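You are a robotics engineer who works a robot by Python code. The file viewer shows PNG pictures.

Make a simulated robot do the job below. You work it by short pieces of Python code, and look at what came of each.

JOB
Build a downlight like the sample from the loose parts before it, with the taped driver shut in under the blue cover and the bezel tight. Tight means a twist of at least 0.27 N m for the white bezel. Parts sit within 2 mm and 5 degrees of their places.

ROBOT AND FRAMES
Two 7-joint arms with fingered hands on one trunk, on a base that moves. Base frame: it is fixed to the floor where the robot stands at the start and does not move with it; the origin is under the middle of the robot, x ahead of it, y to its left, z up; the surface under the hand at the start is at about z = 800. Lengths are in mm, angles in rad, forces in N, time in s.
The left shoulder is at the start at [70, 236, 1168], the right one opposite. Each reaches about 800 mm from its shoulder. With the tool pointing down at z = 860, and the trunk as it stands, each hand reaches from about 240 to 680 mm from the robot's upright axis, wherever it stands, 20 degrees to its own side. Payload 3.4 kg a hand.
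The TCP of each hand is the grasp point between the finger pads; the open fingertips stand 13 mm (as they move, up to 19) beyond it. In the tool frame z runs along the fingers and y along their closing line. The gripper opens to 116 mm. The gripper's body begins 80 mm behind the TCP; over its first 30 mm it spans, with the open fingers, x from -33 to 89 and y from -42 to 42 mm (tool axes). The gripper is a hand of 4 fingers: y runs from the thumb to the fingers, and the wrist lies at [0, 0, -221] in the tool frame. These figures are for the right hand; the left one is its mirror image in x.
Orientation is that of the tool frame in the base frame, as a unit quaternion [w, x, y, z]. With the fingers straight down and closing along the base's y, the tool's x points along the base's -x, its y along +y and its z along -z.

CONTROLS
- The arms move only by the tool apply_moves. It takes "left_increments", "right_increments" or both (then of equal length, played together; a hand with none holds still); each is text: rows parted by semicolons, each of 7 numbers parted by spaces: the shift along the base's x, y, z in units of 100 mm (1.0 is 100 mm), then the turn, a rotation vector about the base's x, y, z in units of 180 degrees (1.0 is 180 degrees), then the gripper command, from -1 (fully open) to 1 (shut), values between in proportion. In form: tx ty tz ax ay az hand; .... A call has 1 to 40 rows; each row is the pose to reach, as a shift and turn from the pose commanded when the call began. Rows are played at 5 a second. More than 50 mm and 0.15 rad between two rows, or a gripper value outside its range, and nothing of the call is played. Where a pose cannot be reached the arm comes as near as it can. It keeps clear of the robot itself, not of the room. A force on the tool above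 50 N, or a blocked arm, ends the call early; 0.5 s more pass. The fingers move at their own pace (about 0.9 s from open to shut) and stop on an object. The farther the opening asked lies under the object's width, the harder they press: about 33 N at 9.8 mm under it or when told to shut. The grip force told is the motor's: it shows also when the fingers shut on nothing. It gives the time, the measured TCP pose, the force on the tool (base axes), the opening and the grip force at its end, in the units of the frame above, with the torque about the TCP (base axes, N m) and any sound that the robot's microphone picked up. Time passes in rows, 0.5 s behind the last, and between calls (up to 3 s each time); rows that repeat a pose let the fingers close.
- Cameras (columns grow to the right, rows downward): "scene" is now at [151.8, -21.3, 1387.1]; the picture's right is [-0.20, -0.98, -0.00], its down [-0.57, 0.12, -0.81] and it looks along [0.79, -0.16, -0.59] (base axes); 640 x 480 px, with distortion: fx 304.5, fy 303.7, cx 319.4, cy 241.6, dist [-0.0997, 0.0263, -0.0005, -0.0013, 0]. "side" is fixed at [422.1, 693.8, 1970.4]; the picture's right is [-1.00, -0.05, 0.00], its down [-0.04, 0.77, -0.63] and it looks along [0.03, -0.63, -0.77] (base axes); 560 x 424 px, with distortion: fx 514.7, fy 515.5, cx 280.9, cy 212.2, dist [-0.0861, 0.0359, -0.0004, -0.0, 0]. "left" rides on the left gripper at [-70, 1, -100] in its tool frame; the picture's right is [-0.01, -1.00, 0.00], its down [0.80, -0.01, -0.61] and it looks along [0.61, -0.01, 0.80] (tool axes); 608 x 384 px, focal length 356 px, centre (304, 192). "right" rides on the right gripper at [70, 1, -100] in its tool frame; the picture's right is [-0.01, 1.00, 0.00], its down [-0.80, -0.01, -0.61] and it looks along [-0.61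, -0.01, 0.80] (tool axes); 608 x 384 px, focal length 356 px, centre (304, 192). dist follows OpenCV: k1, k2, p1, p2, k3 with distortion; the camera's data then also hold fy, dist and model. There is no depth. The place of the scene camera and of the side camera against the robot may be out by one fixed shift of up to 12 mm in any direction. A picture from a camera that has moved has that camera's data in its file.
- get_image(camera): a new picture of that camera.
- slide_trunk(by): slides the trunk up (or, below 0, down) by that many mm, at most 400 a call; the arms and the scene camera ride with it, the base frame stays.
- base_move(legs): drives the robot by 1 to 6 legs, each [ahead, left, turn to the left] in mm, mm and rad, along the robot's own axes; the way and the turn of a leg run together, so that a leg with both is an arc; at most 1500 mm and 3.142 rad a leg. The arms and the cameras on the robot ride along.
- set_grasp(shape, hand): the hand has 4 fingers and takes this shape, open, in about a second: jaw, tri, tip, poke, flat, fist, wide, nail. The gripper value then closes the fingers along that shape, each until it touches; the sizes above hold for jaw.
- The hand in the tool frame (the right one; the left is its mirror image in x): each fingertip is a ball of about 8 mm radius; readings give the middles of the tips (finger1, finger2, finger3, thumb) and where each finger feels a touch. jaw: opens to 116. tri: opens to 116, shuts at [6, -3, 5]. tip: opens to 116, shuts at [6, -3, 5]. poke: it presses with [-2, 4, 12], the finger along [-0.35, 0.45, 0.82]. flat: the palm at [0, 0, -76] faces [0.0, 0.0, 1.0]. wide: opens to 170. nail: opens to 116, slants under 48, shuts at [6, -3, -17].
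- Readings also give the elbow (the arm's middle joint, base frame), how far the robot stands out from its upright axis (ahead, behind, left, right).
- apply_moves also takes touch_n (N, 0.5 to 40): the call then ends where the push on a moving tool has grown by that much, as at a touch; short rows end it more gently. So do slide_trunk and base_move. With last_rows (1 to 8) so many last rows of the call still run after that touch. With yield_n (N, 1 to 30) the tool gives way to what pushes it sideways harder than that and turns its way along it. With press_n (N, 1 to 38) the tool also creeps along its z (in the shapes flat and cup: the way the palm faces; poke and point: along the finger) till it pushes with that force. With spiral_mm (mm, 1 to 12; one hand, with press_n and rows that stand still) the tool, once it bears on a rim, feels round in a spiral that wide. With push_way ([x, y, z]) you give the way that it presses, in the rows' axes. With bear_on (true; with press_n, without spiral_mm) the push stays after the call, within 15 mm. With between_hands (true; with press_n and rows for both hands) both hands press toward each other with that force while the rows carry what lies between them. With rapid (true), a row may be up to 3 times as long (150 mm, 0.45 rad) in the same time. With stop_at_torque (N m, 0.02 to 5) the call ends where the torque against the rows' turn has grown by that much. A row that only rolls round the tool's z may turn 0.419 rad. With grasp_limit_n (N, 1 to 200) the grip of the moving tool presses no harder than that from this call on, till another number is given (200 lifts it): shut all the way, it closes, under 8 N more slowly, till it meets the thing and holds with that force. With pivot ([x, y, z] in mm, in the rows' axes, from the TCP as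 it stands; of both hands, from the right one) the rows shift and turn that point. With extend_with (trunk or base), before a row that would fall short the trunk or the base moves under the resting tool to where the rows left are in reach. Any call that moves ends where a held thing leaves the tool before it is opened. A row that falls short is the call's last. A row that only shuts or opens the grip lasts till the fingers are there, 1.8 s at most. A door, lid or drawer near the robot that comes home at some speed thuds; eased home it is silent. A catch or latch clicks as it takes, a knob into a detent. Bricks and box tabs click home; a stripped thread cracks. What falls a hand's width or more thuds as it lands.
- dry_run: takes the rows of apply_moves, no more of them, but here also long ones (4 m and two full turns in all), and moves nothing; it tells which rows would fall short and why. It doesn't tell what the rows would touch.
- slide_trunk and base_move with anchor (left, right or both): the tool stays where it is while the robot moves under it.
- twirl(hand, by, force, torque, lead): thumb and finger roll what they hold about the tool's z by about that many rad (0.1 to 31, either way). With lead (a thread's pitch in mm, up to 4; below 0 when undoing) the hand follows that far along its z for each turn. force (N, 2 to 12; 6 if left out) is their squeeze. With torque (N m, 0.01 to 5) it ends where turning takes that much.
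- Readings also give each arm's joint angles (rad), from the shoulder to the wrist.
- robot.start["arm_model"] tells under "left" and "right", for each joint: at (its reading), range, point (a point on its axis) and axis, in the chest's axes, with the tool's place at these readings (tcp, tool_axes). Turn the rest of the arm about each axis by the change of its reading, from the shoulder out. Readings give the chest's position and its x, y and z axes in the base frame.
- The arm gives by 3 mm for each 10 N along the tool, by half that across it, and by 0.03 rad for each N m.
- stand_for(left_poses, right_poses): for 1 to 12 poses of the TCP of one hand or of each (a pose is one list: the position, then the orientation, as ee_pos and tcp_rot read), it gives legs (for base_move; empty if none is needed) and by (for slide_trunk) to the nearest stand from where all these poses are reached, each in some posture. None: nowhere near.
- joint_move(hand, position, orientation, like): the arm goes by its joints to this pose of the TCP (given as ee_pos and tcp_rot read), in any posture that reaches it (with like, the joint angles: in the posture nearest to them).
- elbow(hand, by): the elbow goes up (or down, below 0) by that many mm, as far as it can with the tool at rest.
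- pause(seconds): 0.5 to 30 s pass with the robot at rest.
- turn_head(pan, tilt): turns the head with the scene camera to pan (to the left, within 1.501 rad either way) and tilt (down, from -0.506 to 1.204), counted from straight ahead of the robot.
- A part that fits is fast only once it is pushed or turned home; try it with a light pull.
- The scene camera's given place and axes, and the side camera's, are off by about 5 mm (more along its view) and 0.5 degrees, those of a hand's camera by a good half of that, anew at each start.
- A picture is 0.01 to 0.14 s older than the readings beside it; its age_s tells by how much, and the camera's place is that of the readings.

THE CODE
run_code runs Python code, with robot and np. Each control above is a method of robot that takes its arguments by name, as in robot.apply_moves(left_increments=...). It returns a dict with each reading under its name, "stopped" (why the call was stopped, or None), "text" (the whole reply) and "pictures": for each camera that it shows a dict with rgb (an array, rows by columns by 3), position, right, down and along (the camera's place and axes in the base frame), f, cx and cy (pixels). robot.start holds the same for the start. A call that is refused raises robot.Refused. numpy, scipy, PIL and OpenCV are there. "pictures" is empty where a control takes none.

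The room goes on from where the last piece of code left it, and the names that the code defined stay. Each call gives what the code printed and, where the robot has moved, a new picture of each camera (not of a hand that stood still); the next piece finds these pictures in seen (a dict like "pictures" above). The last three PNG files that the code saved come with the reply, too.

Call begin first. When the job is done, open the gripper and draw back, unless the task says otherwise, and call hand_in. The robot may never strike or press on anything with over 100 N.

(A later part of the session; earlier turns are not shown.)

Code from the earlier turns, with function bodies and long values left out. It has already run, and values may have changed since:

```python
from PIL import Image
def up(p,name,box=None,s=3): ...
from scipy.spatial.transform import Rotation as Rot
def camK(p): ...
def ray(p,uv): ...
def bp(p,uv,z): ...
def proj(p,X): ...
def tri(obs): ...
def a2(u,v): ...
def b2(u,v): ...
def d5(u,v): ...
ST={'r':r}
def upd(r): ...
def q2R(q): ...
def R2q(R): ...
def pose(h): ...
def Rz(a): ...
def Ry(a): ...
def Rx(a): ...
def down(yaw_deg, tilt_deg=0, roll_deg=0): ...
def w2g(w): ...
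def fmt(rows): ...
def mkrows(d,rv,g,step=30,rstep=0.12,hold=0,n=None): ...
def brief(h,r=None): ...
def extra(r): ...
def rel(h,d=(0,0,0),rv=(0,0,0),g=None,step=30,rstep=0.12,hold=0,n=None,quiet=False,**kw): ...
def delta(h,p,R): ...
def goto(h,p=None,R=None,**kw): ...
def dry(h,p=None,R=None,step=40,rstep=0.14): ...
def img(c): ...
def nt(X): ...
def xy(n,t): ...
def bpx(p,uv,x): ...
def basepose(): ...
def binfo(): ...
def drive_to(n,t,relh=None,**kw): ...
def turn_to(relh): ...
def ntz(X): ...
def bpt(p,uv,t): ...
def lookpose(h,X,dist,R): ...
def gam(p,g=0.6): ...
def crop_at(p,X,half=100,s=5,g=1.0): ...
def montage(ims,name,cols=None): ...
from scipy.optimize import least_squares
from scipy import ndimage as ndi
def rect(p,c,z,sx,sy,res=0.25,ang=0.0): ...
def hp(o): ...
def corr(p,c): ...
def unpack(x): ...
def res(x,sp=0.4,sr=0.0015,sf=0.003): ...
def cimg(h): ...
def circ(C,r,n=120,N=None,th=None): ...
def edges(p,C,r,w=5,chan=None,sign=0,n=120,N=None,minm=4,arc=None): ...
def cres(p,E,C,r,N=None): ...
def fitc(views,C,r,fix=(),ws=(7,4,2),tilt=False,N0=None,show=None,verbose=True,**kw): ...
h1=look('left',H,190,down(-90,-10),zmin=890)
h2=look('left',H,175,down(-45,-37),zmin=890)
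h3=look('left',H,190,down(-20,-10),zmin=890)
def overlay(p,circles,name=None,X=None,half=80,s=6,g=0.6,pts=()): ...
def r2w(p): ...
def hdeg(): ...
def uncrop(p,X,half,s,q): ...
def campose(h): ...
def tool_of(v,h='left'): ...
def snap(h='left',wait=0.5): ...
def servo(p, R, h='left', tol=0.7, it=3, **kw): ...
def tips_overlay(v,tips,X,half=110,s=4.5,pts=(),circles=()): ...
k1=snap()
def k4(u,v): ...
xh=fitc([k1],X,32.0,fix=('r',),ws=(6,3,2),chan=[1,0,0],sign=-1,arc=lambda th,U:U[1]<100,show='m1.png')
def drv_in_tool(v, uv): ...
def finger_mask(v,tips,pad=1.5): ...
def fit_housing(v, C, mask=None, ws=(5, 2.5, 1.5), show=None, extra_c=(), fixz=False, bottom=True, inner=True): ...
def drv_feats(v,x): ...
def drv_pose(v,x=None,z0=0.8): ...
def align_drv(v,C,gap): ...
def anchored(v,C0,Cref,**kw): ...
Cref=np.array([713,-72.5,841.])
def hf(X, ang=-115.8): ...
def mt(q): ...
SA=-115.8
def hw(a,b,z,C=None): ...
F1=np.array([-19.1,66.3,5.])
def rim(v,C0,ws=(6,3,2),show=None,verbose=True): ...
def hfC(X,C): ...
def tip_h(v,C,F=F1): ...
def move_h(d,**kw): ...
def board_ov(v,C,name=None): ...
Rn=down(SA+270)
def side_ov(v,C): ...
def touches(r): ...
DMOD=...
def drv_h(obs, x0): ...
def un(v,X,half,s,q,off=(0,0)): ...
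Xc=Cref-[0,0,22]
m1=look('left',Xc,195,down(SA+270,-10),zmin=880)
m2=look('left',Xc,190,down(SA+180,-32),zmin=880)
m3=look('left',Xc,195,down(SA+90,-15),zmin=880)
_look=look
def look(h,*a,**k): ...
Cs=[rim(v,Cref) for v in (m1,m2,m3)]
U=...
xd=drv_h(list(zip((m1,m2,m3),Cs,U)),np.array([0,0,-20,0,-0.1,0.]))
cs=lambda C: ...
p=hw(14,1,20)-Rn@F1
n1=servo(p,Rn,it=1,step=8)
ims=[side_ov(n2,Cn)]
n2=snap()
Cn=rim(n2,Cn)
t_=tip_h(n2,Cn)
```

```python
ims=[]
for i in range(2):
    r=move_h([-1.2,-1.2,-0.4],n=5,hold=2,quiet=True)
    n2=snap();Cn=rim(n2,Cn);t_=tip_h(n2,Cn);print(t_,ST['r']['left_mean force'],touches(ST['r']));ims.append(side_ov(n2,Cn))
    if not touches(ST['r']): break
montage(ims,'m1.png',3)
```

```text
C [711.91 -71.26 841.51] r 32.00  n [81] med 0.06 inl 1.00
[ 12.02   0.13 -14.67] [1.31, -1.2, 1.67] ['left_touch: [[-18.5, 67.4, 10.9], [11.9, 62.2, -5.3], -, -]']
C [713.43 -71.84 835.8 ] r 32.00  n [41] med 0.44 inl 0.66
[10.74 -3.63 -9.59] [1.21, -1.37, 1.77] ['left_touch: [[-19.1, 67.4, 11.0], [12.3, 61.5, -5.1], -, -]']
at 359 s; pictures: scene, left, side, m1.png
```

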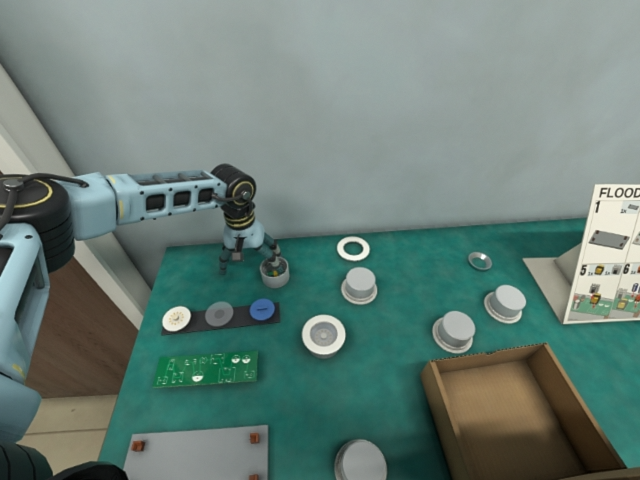

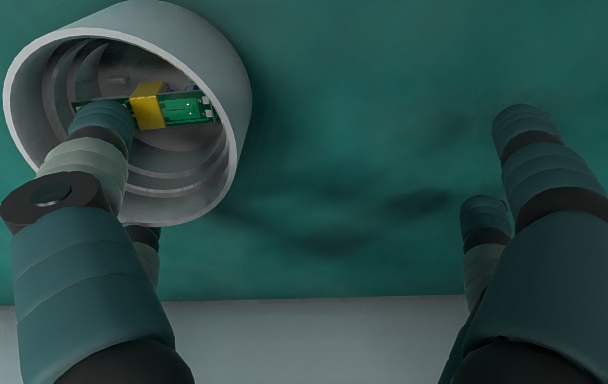

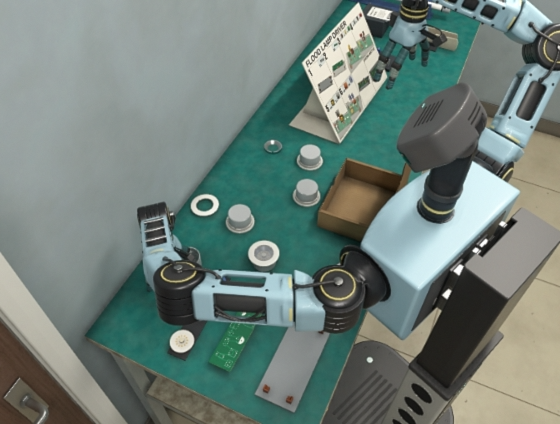

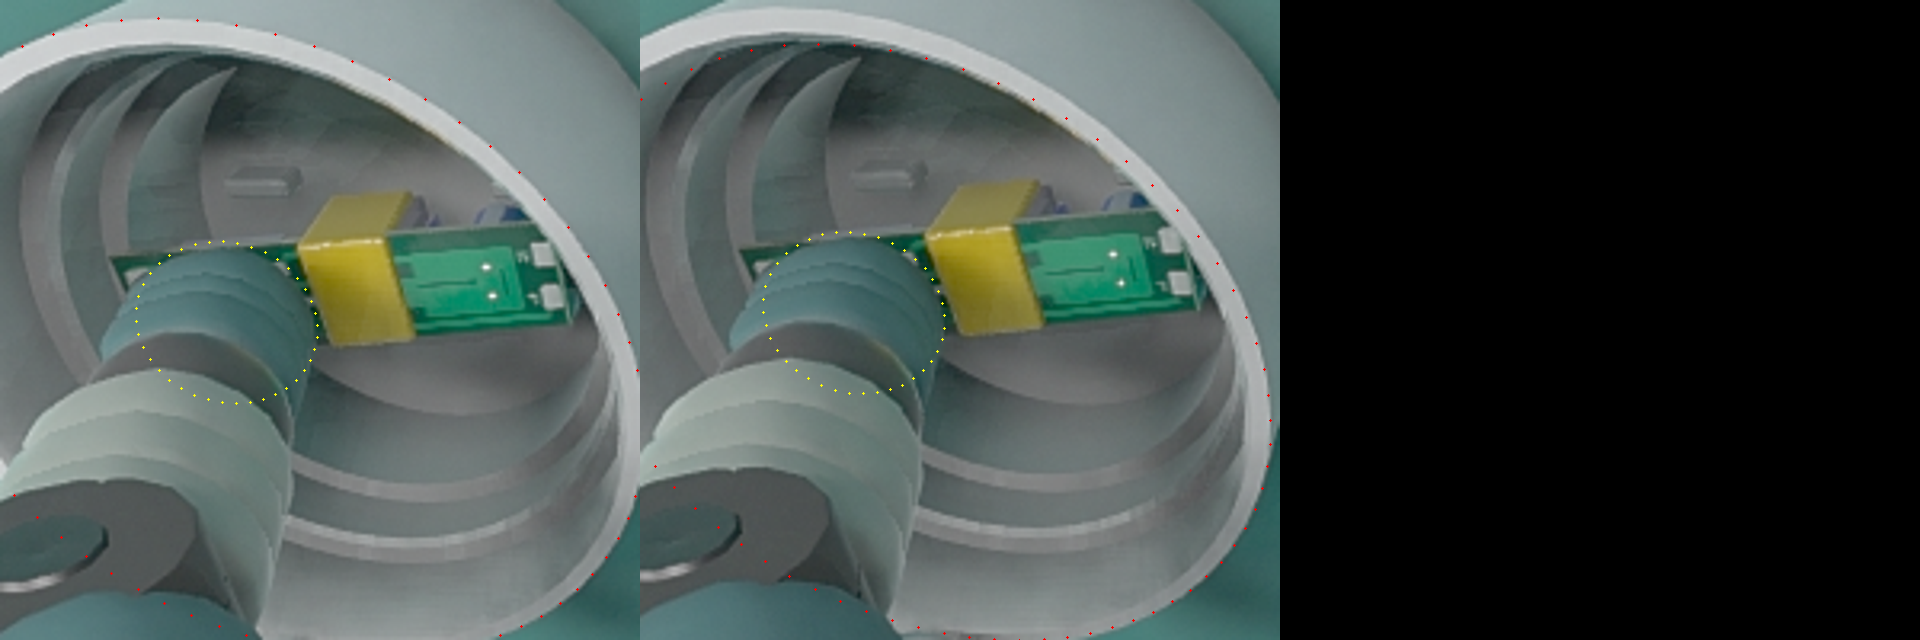

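```python
move_h([0.8,1.5,2.0],n=3,quiet=True)
move_h([0.5,1.0,40],step=5,quiet=True)
rel('left',[0,0,25],quiet=True)
Xc=Cref-[0,0,22]
m1=look('left',Xc,195,down(SA+270,-10),zmin=880)
m2=look('left',Xc,190,down(SA+180,-32),zmin=880)
Cs=[rim(v,Cref) for v in (m1,m2)]
def drv_track(views,Cs,x0):
    # photometric-free: pads and tape by colour
    x=np.array(x0,float)
    for it in range(3):
        obs=[]
        for v,C in zip(views,Cs):
            a=v['rgb'].astype(float)
            P_=(Rot.from_rotvec(x[3:]).as_matrix()@DMOD[:4].T).T+x[:3]
            U=proj(v,np.array([hw(*q,C) for q in P_]));F=[]
            for u in U:
                for k in range(3):
                    u0,v0=np.round(u).astype(int);sub=a[v0-4:v0+5,u0-4:u0+5,0];w=np.clip((sub-0.5*sub.max())/(0.3*sub.max()),0,1)
                    yy,xx=np.mgrid[v0-4:v0+5,u0-4:u0+5];u=np.array([(w*xx).sum(),(w*yy).sum()])/w.sum()
                F.append(u)
            obs.append((v,C,np.array(F)))
        def f(y):
            P_=(Rot.from_rotvec(y[3:]).as_matrix()@DMOD[:4].T).T+y[:3]
            return np.r_[np.concatenate([(proj(v,np.array([hw(*q,C) for q in P_]))-uv).ravel() for v,C,uv in obs]),y[3]*3]
        s=least_squares(f,x);x=s.x
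    print('driver in housing',x[:3],'roll,pitch,yaw',np.degrees(x[3:]),'res',np.abs(s.fun).max());return x
xd=drv_track([m1,m2],Cs,xd)
def ribs_ov(v,C,x):
    P_=(Rot.from_rotvec(x[3:]).as_matrix()@DMOD.T).T+x[:3]
    return overlay(v,[(C,32)],X=C-[0,0,22],half=60,s=7.5,g=0.55,pts=[hw(*q,C) for q in P_]+[hw(sa*14.6,sb*7.4,-33,C) for sa in(-1,1) for sb in(-1,1)])
montage([ribs_ov(v,C,xd) for v,C in zip((m1,m2),Cs)],'m1.png',2)
```

```text
C [710.34 -68.45 842.52] r 32.00  n [120] med 0.06 inl 0.97
C [711.42 -71.18 841.47] r 32.00  n [120] med 0.05 inl 1.00
driver in housing [ -0.38  -0.05 -23.44] roll,pitch,yaw [ 1.1  -0.55  2.46] res 0.3739048541879413
at 369 s; pictures: scene, left, side, m1.png
```

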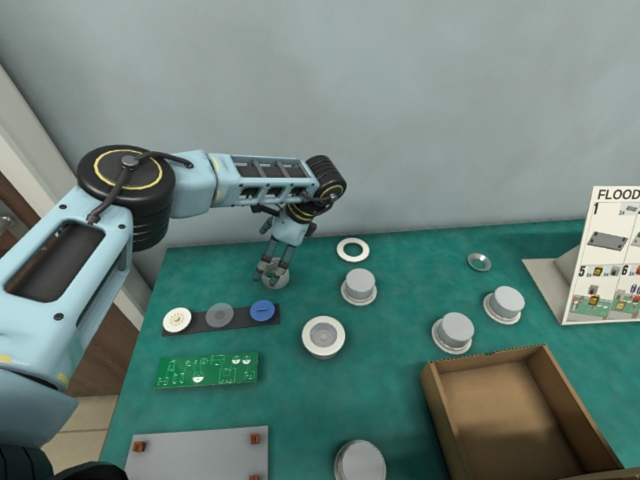

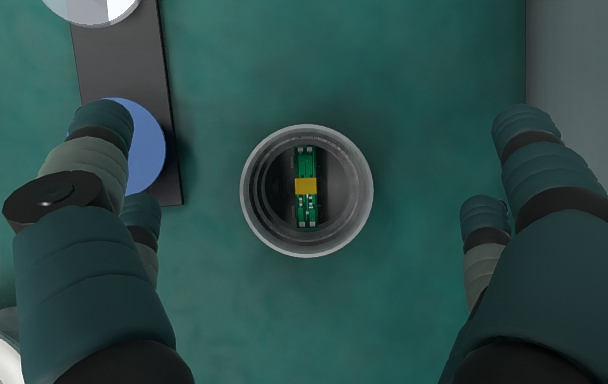

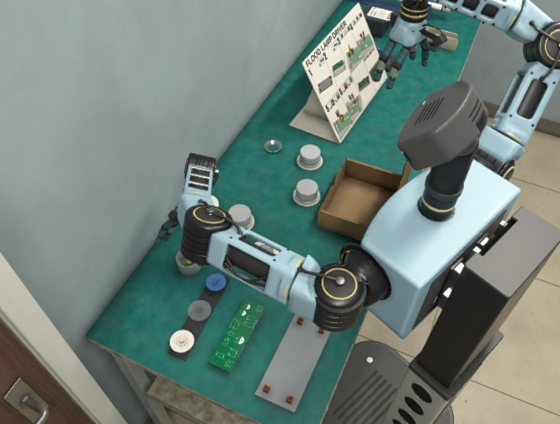

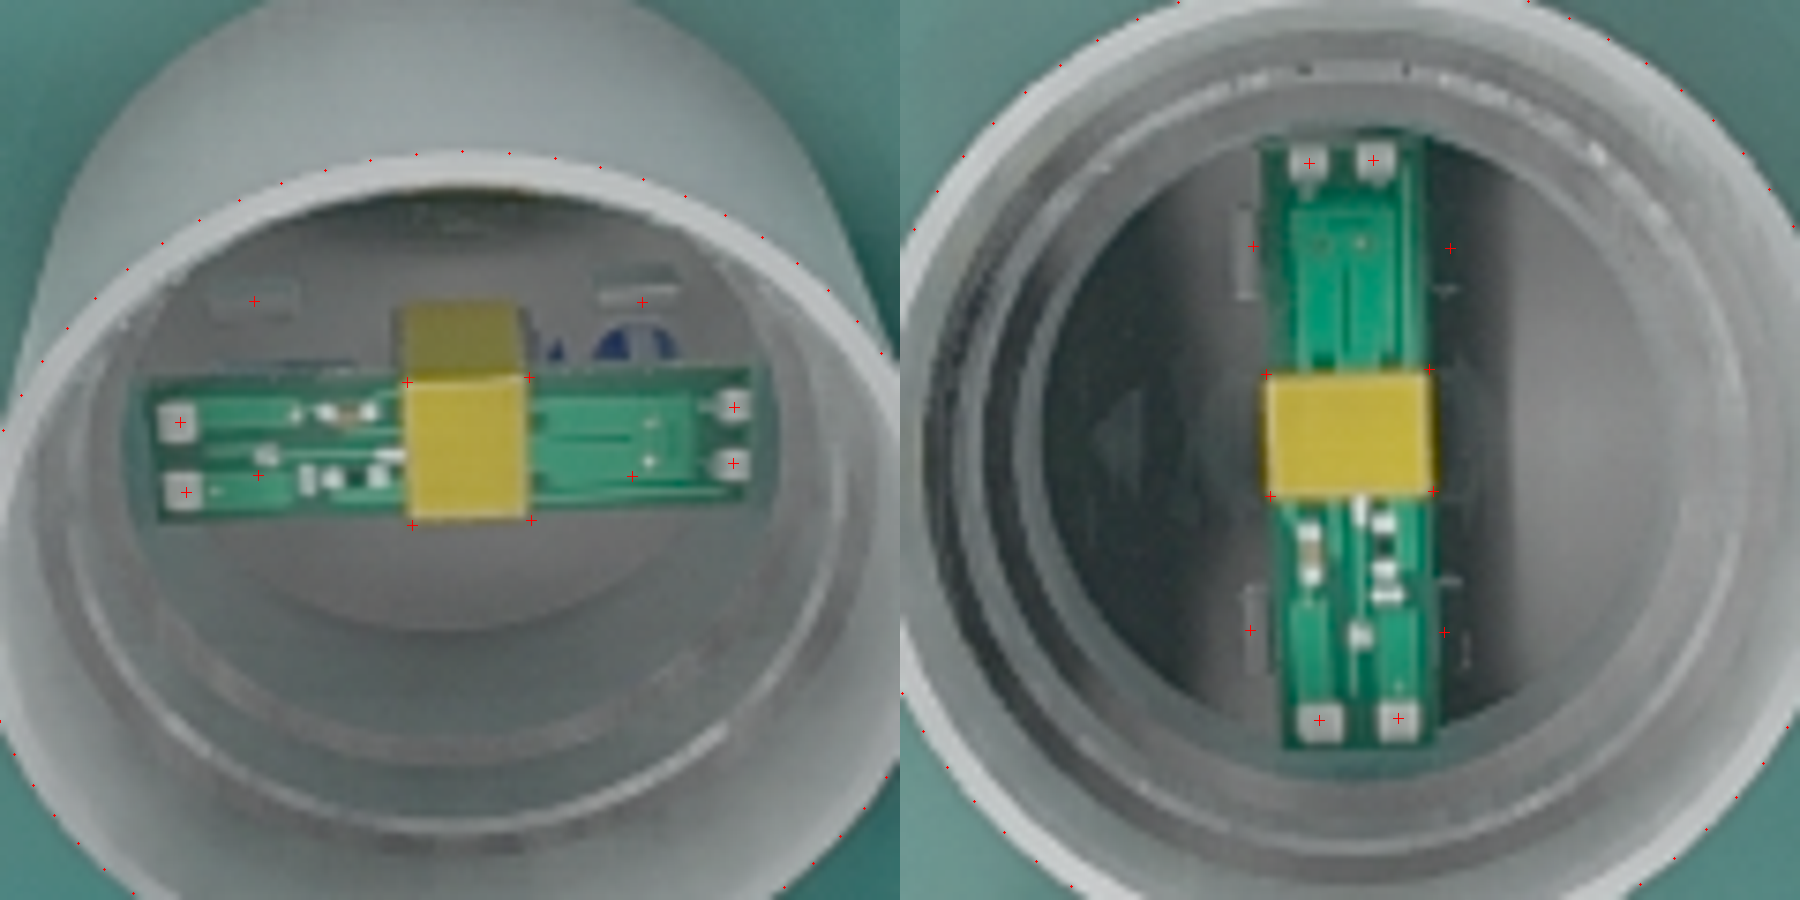

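```python
def rz_map(views,rs,zs):
    S=np.zeros((len(zs),len(rs)))
    th=np.linspace(0,2*np.pi,72,endpoint=False)
    for v,C in views:
        g=np.log(v['rgb'].astype(np.float32).mean(2)+8)
        G=np.hypot(ndi.gaussian_filter(g,0.7,order=(0,1)),ndi.gaussian_filter(g,0.7,order=(1,0)))
        G=np.minimum(G,0.08)
        K,d_,R,c_=camK(v)
        for i,z in enumerate(zs):
            W=C+np.stack([np.outer(rs,np.cos(th)),np.outer(rs,np.sin(th)),np.full((len(rs),72),z)],-1)
            s_=(C[2]-W[...,2])/(c_[2]-W[...,2]);Q=W+(c_-W)*s_[...,None]
            vis=np.hypot(Q[...,0]-C[0],Q[...,1]-C[1])<np.minimum(29.3,rs[:,None]+0.5+0.15*abs(z))
            Y=(W-c_)@R.T;u=K[0,0]*Y[...,0]/Y[...,2]+K[0,2];w=K[1,1]*Y[...,1]/Y[...,2]+K[1,2]
            val=ndi.map_coordinates(G,[w,u],order=1)
            S[i]+=(val*vis).sum(1)/np.maximum(vis.sum(1),12)
    return S
vs=[]
for v in (h1,h2,h3):
    vs.append((v,fitc([v],[713.5,-72,841],32.0,fix=('r',),ws=(6,3,2),chan=[1,-0.3,0],sign=-1,minm=2,verbose=False)[:3]))
vs.append((k1,xh[:3]))
vs+=list(zip((m1,m2),Cs))
rs=np.arange(22,31,0.1);zs=np.arange(-42,-6,0.2)
S=rz_map(vs,rs,zs)
mx=(S==ndi.maximum_filter(S,size=(15,9)))
for i,j in sorted(zip(*np.nonzero(mx)),key=lambda ij:-S[ij])[:10]: print('z %.1f r %.1f  %.3f'%(zs[i],rs[j],S[i,j]))
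Image.fromarray((255*(S-S.min())/(S.max()-S.min())).astype(np.uint8)[::-1]).resize((450,900)).save('m1.png')
```

```text
z -12.6 r 27.2  0.435
z -13.8 r 26.2  0.414
z -21.2 r 23.9  0.408
z -37.0 r 23.8  0.404
z -10.6 r 25.8  0.399
z -17.6 r 30.3  0.396
z -13.2 r 29.6  0.385
z -21.0 r 26.4  0.380
z -33.0 r 30.9  0.365
z -24.6 r 28.4  0.364
at 369 s; pictures: m1.png
```

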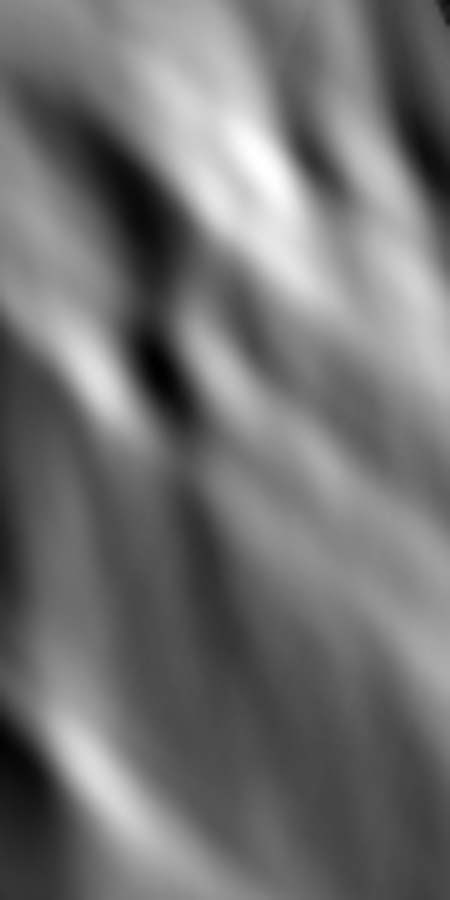

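```python
HC=np.mean(Cs,0);HC[2]=841
BLUE=np.array([630,-8.3,820.4])
rel('left',[0,0,30],quiet=True)
goto('left',[650,-20,925],down(-20,-10),quiet=True)
b1=look('left',BLUE,190,down(-28,0),zmin=870)
b2=look('left',BLUE,175,down(-75,-15),zmin=865)
b3=look('left',BLUE,175,down(-118,-20),zmin=865)
def disc(v,C0,r,ws=(7,3,2),mask=True,show=None,verbose=True,**kw):
    M=finger_mask(v,ST['r']['left_fingertips'])
    return fitc([v],C0,r,fix=('r',),ws=ws,arc=lambda th,U:M[int(np.clip(U[1],0,383)),int(np.clip(U[0],0,607))]==0,show=show,verbose=verbose,**kw)
BK=dict(chan=[0,-0.5,1],sign=-1)
xb=fitc([b1,b2,b3],BLUE,26.2,ws=(8,4,2),**BK)
Bs=[disc(v,xb[:3],26.2,**BK)[:3] for v in (b1,b2,b3)]
montage([crop_at(v,BLUE,62,5.2,0.7) for v in (b1,b2,b3)],'m1.png',3)
```

```text
C [630.88  -5.42 814.83] r 27.11  n [33, 120, 120] med 0.20 inl 0.91
C [630.88  -8.23 819.7 ] r 26.20  n [120] med 0.05 inl 1.00
C [631.55  -7.92 820.36] r 26.20  n [120] med 0.06 inl 1.00
C [630.13  -7.1  820.84] r 26.20  n [120] med 0.05 inl 1.00
at 380 s; pictures: scene, left, side, m1.png
```

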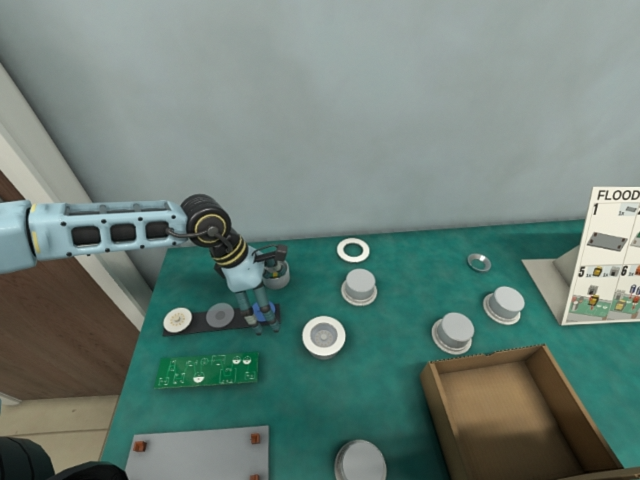

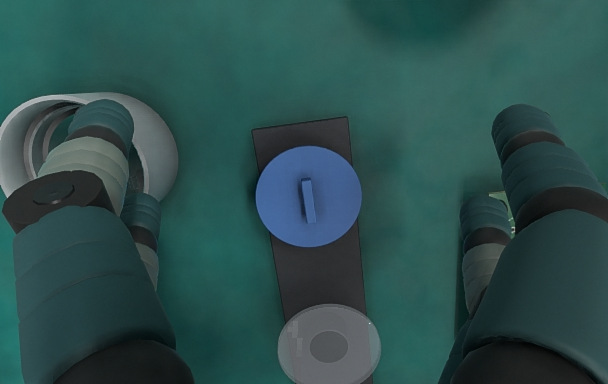

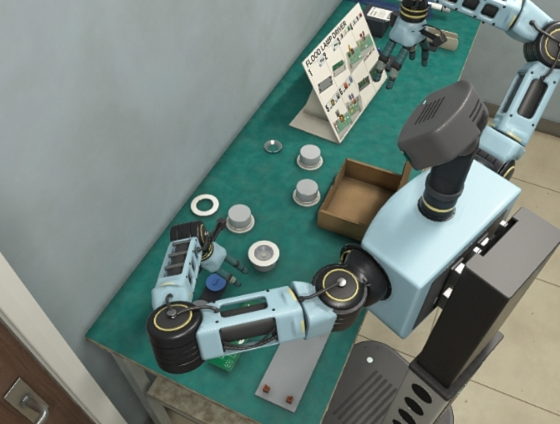

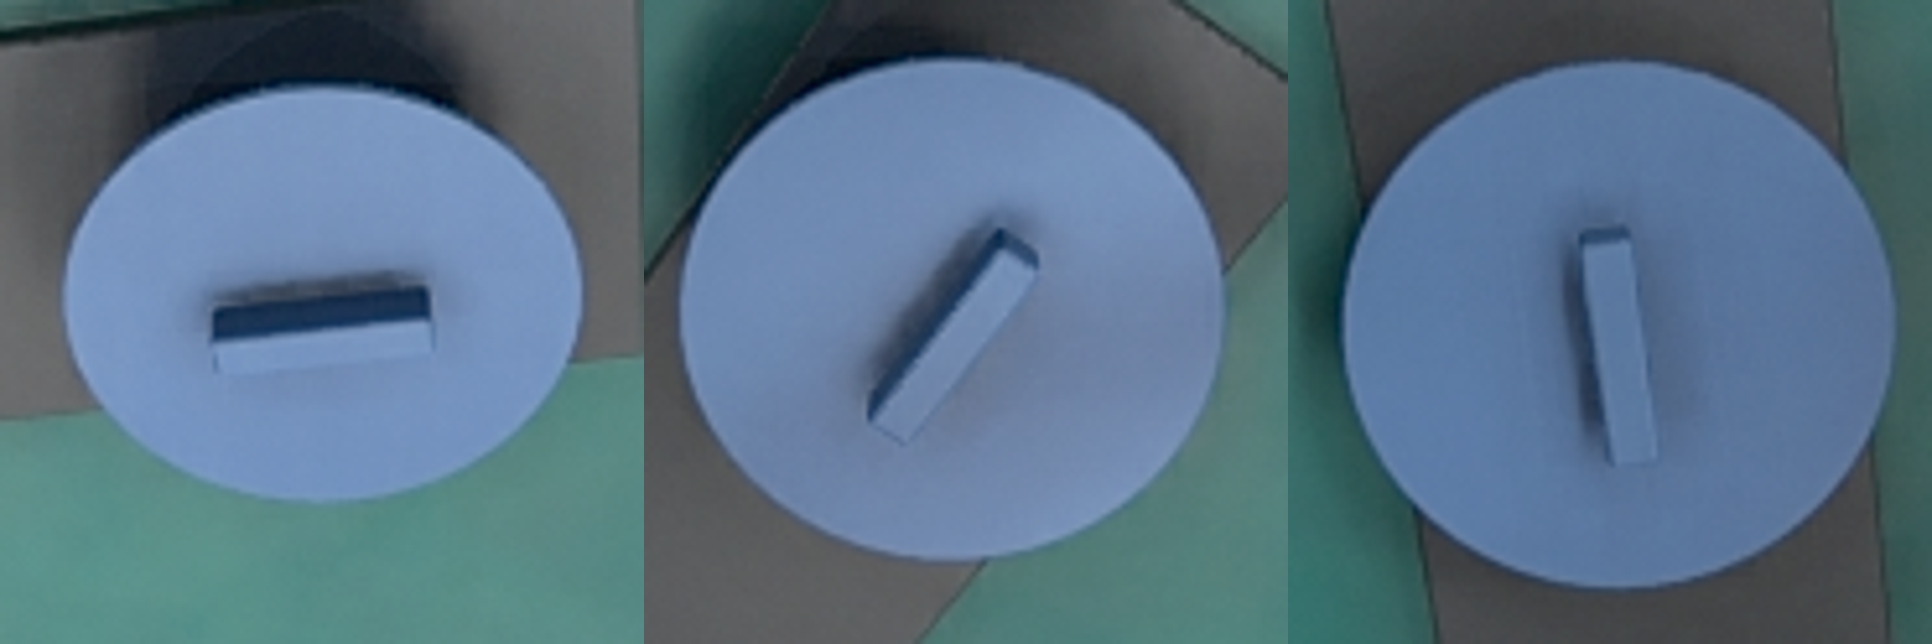

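```python
def shifted(v,C,C0):
    q=dict(v);q['position']=v['position']-(C-C0);return q
B0=np.mean(Bs,0)
BV=[shifted(v,C,B0) for v,C in zip((b1,b2,b3),Bs)]
def bt(q):
    X,e=tri([(BV[i],uncrop((b1,b2,b3)[i],BLUE,62,5.2,(q[i][0]-644*i,q[i][1]))) for i in range(3)]);print(X-B0,np.abs(e).max());return X
c1=bt([(431,319),(1001,246),(1582,245)]);c2=bt([(432,352),(1038,271),(1631,240)]);c3=bt([(215,376),(906,444),(1657,460)]);c4=bt([(213,342),(870,418),(1609,465)])
axb=c1+c2-c3-c4;RIB=np.degrees(np.arctan2(axb[1],axb[0]));print('rib dir',RIB,'len',np.linalg.norm(axb)/2,'w',np.linalg.norm(c1-c2),np.linalg.norm(c3-c4))
PA=np.array([19.1,0,4.7])
Rb=down(RIB,-20)
rel('left',g=w2g(24),hold=4,quiet=True)
p=B0+[0,0,24]-Rb@PA
dry('left',p,Rb)
v=servo(p,Rb,it=2,step=6)
B1=disc(v,B0,26.2,show='m2.png',**BK)[:3]
print('pair over cover',v['p']+v['R']@PA-B1,ST['r']['left_fingertips'])
brief('left')
```

```text
[ -1.62 -10.99   5.6 ] 0.3
[-5.7  -9.28  5.18] 0.3
[ 1.7  11.02  5.44] 0.5
[5.8  9.08 5.81] 0.3
rib dir -110.15787388177503 len 21.504531756045075 w 4.437935150430946 4.545591180699761
every row is in reach
left fingertips at the last pose, as now bent (base frame): [[636.0, -49.0, 857.0], [649.0, -15.0, 845.0], [611.0, -1.0, 844.0], [599.0, -34.0, 857.0]]
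C [630.72  -7.55 820.71] r 26.20  n [84] med 0.06 inl 1.00
pair over cover [ 0.36  0.69 23.24] [[-19.1, 20.0, 4.5], [19.4, 19.4, 5.5], [19.1, -19.5, 5.3], [-18.2, -20.4, 4.9]]
left pos [624.5 -22.3 855.8] yaw -109.8 z [-0.111, -0.319, -0.941] F [0.1, -0.3, 0.5] T [-0.01, 0.0, -0.01] w 22.6 gf 0.3 elb [613.9, 327.8, 1178.4] q [1.653, 1.216, -2.049, 1.962, -1.545, 0.871, -2.032] stop None
at 386 s; pictures: scene, left, side, m2.png
```

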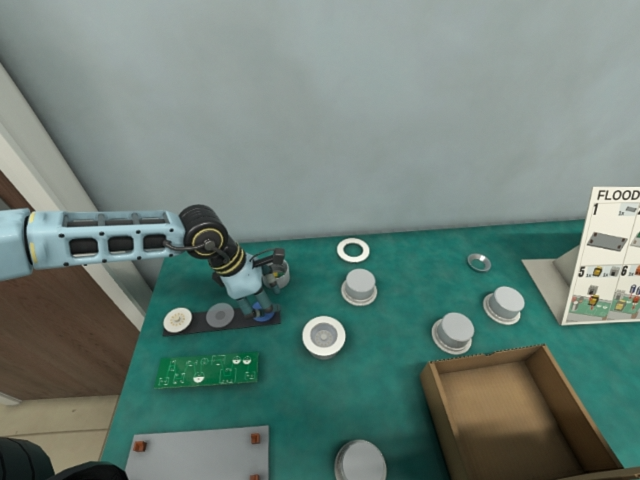

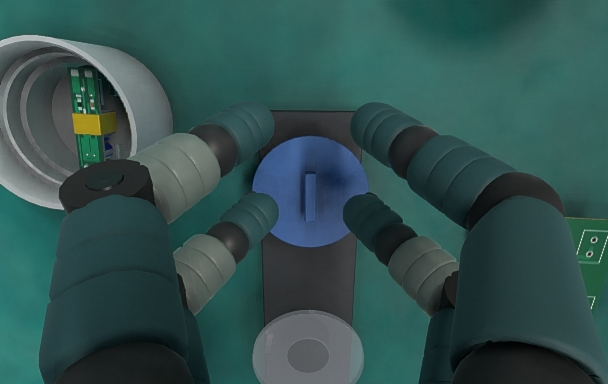

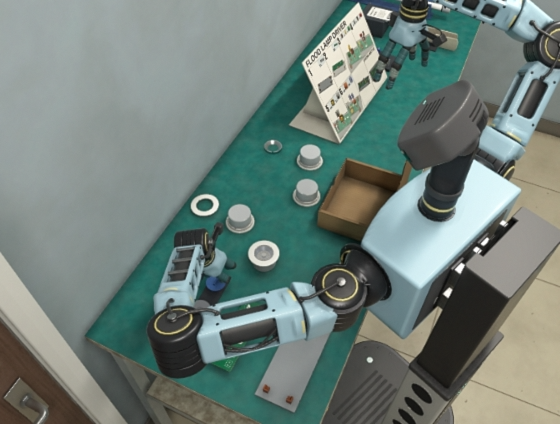

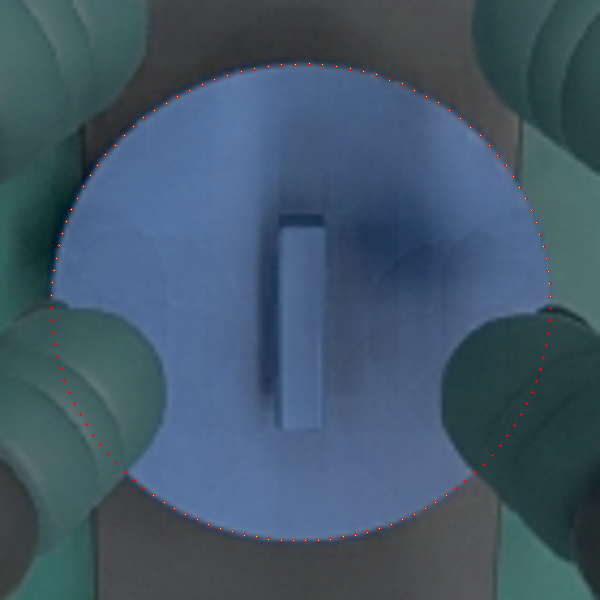

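```python
rel('left',g=w2g(8),hold=4,quiet=True,grasp_limit_n=8)
d=B1+[0,0,13]-(v['p']+v['R']@PA)
rel('left',d,step=2,hold=2,quiet=True)
v=snap();B1=disc(v,B1,26.2,**BK)[:3];e=v['p']+v['R']@PA-B1;print('pair over cover',e,ST['r']['left_fingertips'])
r=rel('left',np.array([0,0,8.5])-e,step=0.5,hold=2,touch_n=2)
v=snap();B1=disc(v,B1,26.2,show='m2.png',**BK)[:3];e=v['p']+v['R']@PA-B1;print('pair over cover',e,ST['r']['left_mean force'],touches(ST['r']))
```

```text
C [630.15  -8.08 820.37] r 26.20  n [46] med 0.15 inl 0.98
pair over cover [-0.56 -0.24 12.3 ] [[-19.0, 11.8, 4.6], [18.6, 12.5, 4.8], [19.1, -11.8, 3.9], [-17.9, -13.1, 4.9]]
left pos [626.  -22.8 842.6] yaw -109.8 z [-0.111, -0.319, -0.941] F [-0.4, 0.4, -0.1] T [0.01, 0.01, 0.02] w 7.2 gf 0.0 elb [609.6, 323.7, 1176.6] q [1.623, 1.203, -2.054, 1.943, -1.559, 0.841, -2.033] stop stopped in row 9 (left hand): the force on the tool changed by as much as was asked; the commanded pose now lies on the row's line, as far along as the tool got
  > left joints allow a turn about the tool's z of: [0.873, -5.061]
  > stopped in row 9 (left hand): the force on the tool changed by as much as was asked; the commanded pose now lies on the row's line, as far along as the tool got
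C [631.01  -6.06 820.49] r 26.20  n [44] med 0.13 inl 0.93
pair over cover [-0.19  0.31 11.04] [0.2, -0.58, -0.13] []
at 393 s; pictures: scene, left, side, m2.png
```

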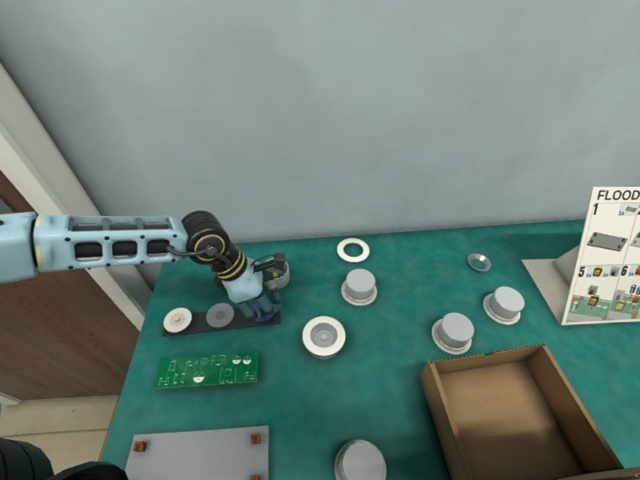

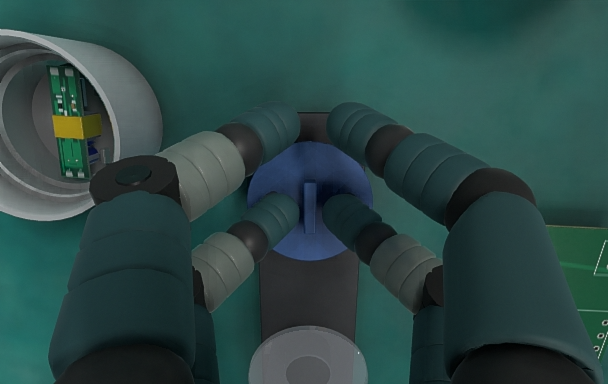

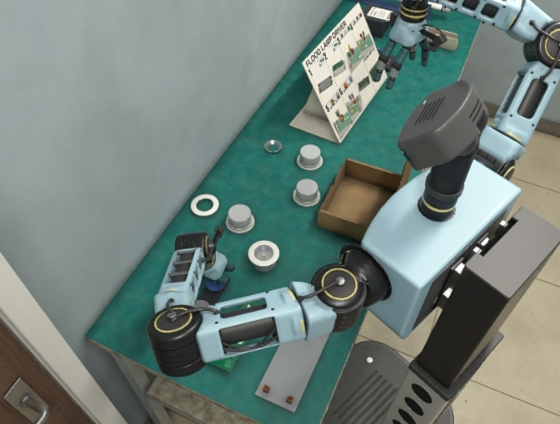

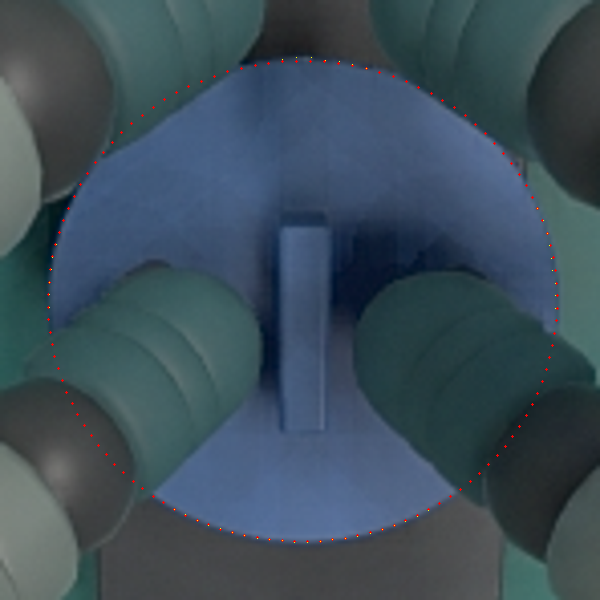

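```python
r=rel('left',np.array([0.15,-0.2,-1.6]),n=2,hold=3)
r=rel('left',g=1,hold=3,grasp_limit_n=6);print(r['left_fingertips'])
v=snap();xb=disc(v,B1,26.2,tilt=True,show='m1.png',**BK);print('pair over cover',v['p']+v['R']@PA-xb[:3])
r=rel('left',[0,0,4],step=1,hold=3);print(r['left_fingertips'])
v=snap();xb=disc(v,B1+[0,0,2],26.2,tilt=True,show='m2.png',**BK);print('pair over cover',v['p']+v['R']@PA-xb[:3])
```

```text
left pos [626.  -23.  842.5] yaw -109.9 z [-0.107, -0.321, -0.941] F [0.6, -0.2, 4.9] T [0.07, 0.0, 0.02] w 6.2 gf 0.1 elb [612.4, 320.9, 1176.2] q [1.621, 1.201, -2.053, 1.941, -1.56, 0.841, -2.032] stop None
  > left_mean force: [0.53, 0.09, 4.13]
  > left_touch: [-, [22.7, 13.1, 13.6], [22.6, -13.1, 14.0], -]
  > right_mean force: [0.12, 0.03, 0.24]
  > left joints allow a turn about the tool's z of: [0.873, -5.061]
left pos [626.4 -22.5 841.9] yaw -109.9 z [-0.11, -0.32, -0.941] F [-0.1, 0.9, 3.8] T [0.06, -0.05, 0.01] w 0.2 gf 4.9 elb [612.4, 320.9, 1176.2] q [1.62, 1.201, -2.053, 1.939, -1.56, 0.84, -2.033] stop None
  > left_mean force: [-0.05, -0.01, 4.22]
  > left_touch: [-, [20.3, 2.7, 6.8], [19.5, -2.1, 8.0], -]
  > right_mean force: [0.17, -0.06, 0.05]
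  > left joints allow a turn about the tool's z of: [0.873, -5.061]
[[-19.2, 6.0, 4.3], [18.6, 6.8, 4.4], [19.1, -5.5, 3.6], [-18.3, -6.2, 4.2]]
code23:40: RuntimeWarning: invalid value encountered in sqrt
  def NV(y): return np.array([y[4],y[5],np.sqrt(1-y[4]**2-y[5]**2)])
C [630.93  -9.18 819.27] r 26.20 ('N', [-0.075, -0.164]) n [26] med 0.05 inl 1.00
pair over cover [ 0.21  1.84 10.71]
left pos [626.1 -22.9 845.3] yaw -110.0 z [-0.113, -0.32, -0.941] F [0.5, -0.7, -0.1] T [-0.01, -0.02, 0.0] w 0.2 gf 5.6 elb [613.1, 328.5, 1176.4] q [1.625, 1.204, -2.049, 1.946, -1.557, 0.846, -2.032] stop None
  > left_mean force: [-0.05, -0.11, 0.21]
  > right_mean force: [0.07, 0.2, 0.18]
  > left joints allow a turn about the tool's z of: [0.873, -5.061]
[[-19.2, 6.0, 4.3], [19.5, 4.8, 2.7], [18.7, -4.5, 3.4], [-17.7, -4.7, 4.5]]
C [631.26  -6.44 819.03] r 26.20 ('N', [0.002, 0.009]) n [22] med 0.03 inl 1.00
pair over cover [-0.5  -0.4  13.43]
at 398 s; pictures: scene, left, side, m1.png, m2.png
```

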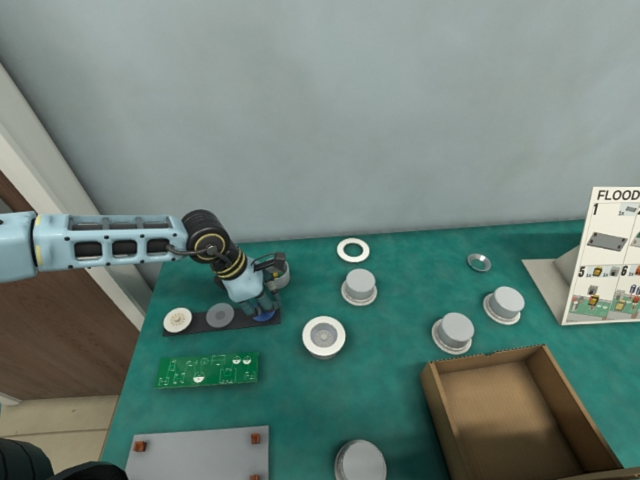

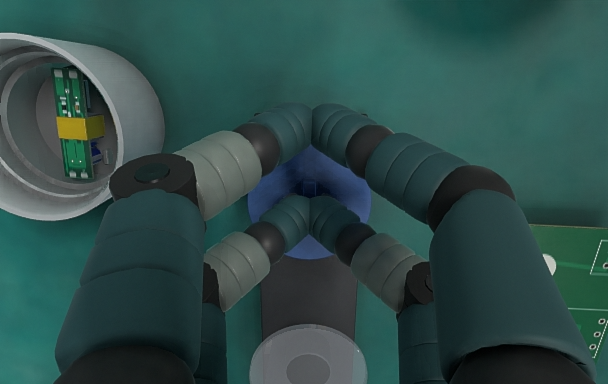

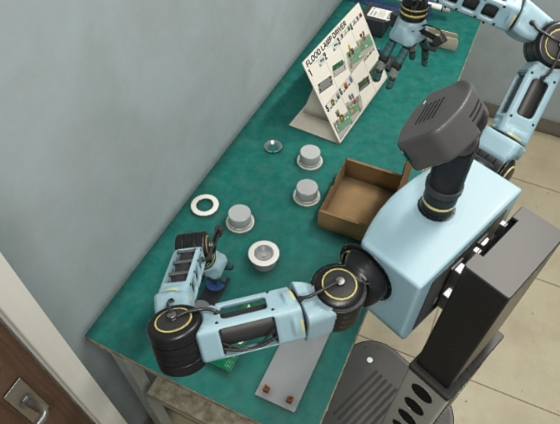

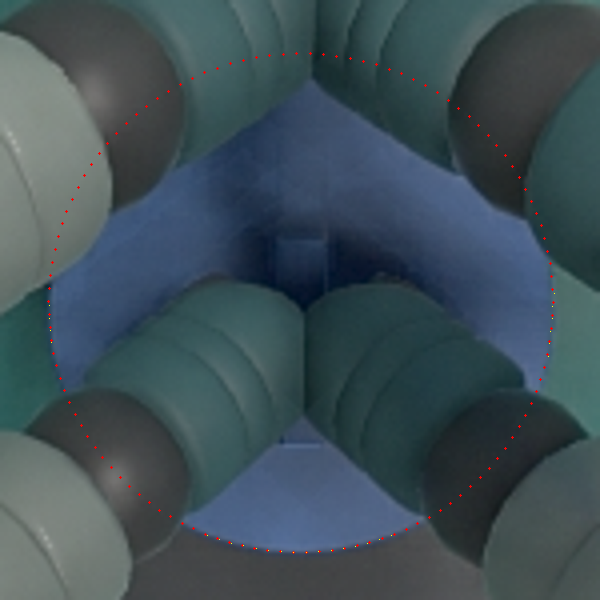

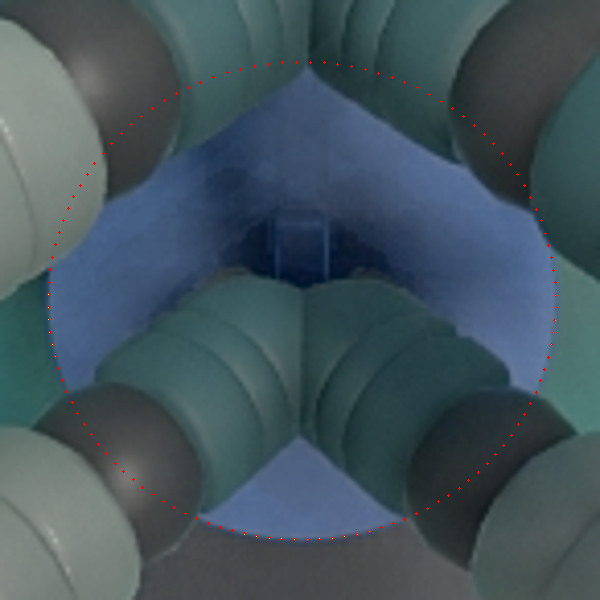

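```python
rel('left',[0,0,12],step=3,quiet=True)
rel('left',g=w2g(56),hold=4,quiet=True,grasp_limit_n=200)
Rb=down(-112)
B1=np.array([630.8,-7.3,820.3])
v=servo(B1+[0,0,26],Rb,it=2,step=8)
B1=disc(v,B1,26.2,**BK)[:3];e=v['p']-B1;print('tcp over cover',e)
rel('left',np.array([0,0,9])-e,step=3,hold=2,quiet=True,touch_n=2.5)
v=snap();B1=disc(v,B1,26.2,**BK)[:3];e=v['p']-B1;print('tcp over cover',e)
rel('left',np.array([0,0,4.7])-e,step=2,hold=2,quiet=True,touch_n=2.5)
v=snap();B1=disc(v,B1,26.2,show='m1.png',**BK)[:3];e=v['p']-B1;print('tcp over cover',e,ST['r']['left_fingertips'])
```

```text
C [630.58  -8.91 821.48] r 26.20  n [118] med 0.13 inl 0.86
tcp over cover [-0.82 -1.34 24.28]
C [631.62  -6.92 821.84] r 26.20  n [120] med 0.25 inl 0.93
tcp over cover [-0.73 -0.14  9.78]
C [629.97  -6.95 822.11] r 26.20  n [120] med 0.23 inl 0.97
tcp over cover [ 0.44 -0.08  3.85] [[-19.2, 36.7, 4.8], [18.5, 35.7, 5.3], [19.2, -35.1, 4.6], [-18.2, -35.6, 6.1]]
at 409 s; pictures: scene, left, side, m1.png
```

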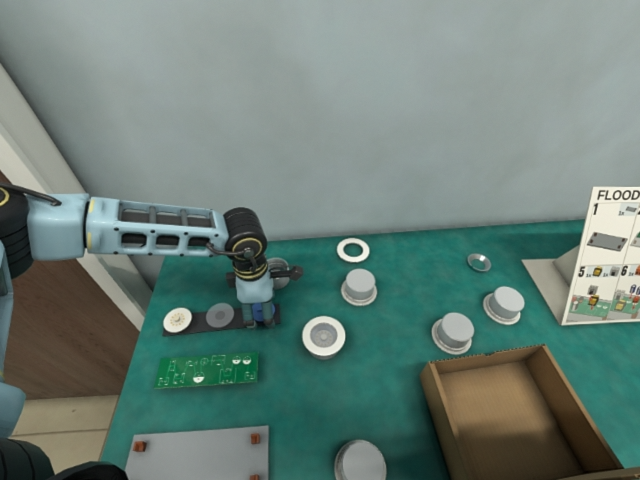

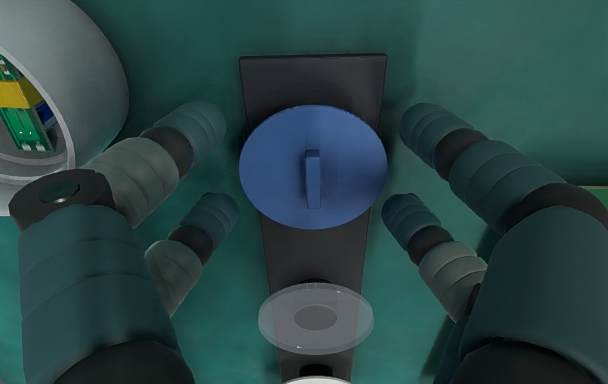

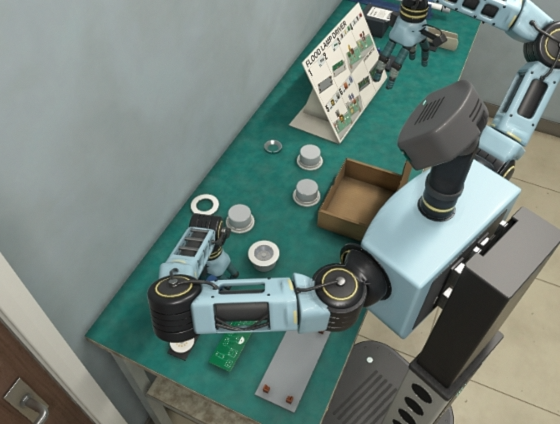

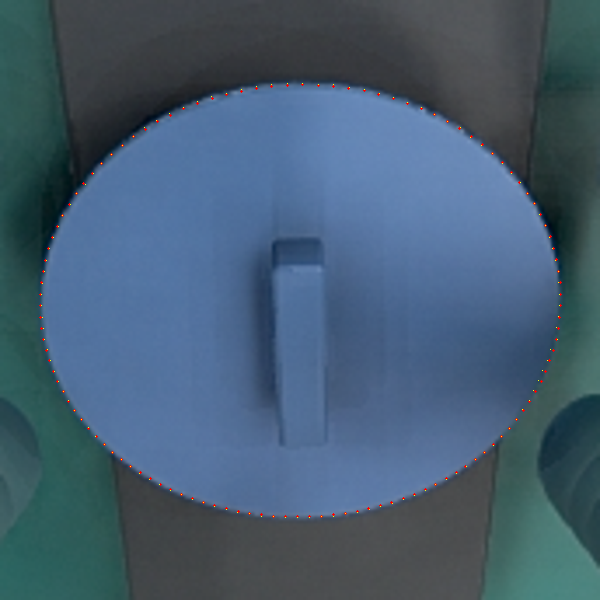

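```python
rel('left',[-0.3,0,-1.0],n=1,hold=2,quiet=True)
r=rel('left',g=1,hold=3,grasp_limit_n=5);print(r['left_fingertips'])
v=snap();xb=disc(v,B1,26.2,tilt=True,show='m1.png',**BK);print('cover in tool',v['R'].T@(xb[:3]-v['p']))
r=rel('left',[0,0,8],step=1.5,hold=3);print(r['left_fingertips'])
upd(robot.pause(seconds=3))
v=snap();xb=disc(v,v['p']-[0,0,4.5],26.2,tilt=True,show='m2.png',**BK);print('cover in tool',v['R'].T@(xb[:3]-v['p']),touches(ST['r']))
```

```text
left pos [632.1  -7.  824.4] yaw -111.8 z [0.006, -0.001, -1.0] F [-0.3, 0.1, 0.0] T [0.02, -0.02, -0.01] w 12.0 gf 0.0 elb [626.7, 267.1, 1181.3] q [1.634, 0.988, -2.077, 1.859, -1.681, 1.124, -1.855] stop None
  > left_mean force: [-0.09, -0.14, 0.11]
  > right_mean force: [0.22, 0.1, -0.02]
  > left joints allow a turn about the tool's z of: [1.047, -4.887]
[[-18.6, 12.8, 4.4], [18.8, 13.1, 3.8], [18.7, -10.0, 3.8], [-18.2, -12.8, 3.5]]
Traceback (most recent call last):
  File "code66", line 4, in <module>
    v=snap();xb=disc(v,B1,26.2,tilt=True,show='m1.png',**BK);print('cover in tool',v['R'].T@(xb[:3]-v['p']))
                ~~~~^^^^^^^^^^^^^^^^^^^^^^^^^^^^^^^^^^^^^^^^
  File "code61", line 11, in disc
    return fitc([v],C0,r,fix=('r',),ws=ws,arc=lambda th,U:M[int(np.clip(U[1],0,383)),int(np.clip(U[0],0,607))]==0,show=show,verbose=verbose,**kw)
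  File "code23", line 46, in fitc
    s=least_squares(f,x[free],loss='cauchy',f_scale=0.5);x[free]=s.x
  File "code23", line 45, in f
    return np.concatenate([cres(p,E,y[:3],y[3],NV(y)) for p,E in zip(views,Es) if len(E)>2])
           ~~~~~~~~~~~~~~^^^^^^^^^^^^^^^^^^^^^^^^^^^^^^^^^^^^^^^^^^^^^^^^^^^^^^^^^^^^^^^^^^^
ValueError: need at least one array to concatenate
at 412 s; pictures: scene, left, side
```

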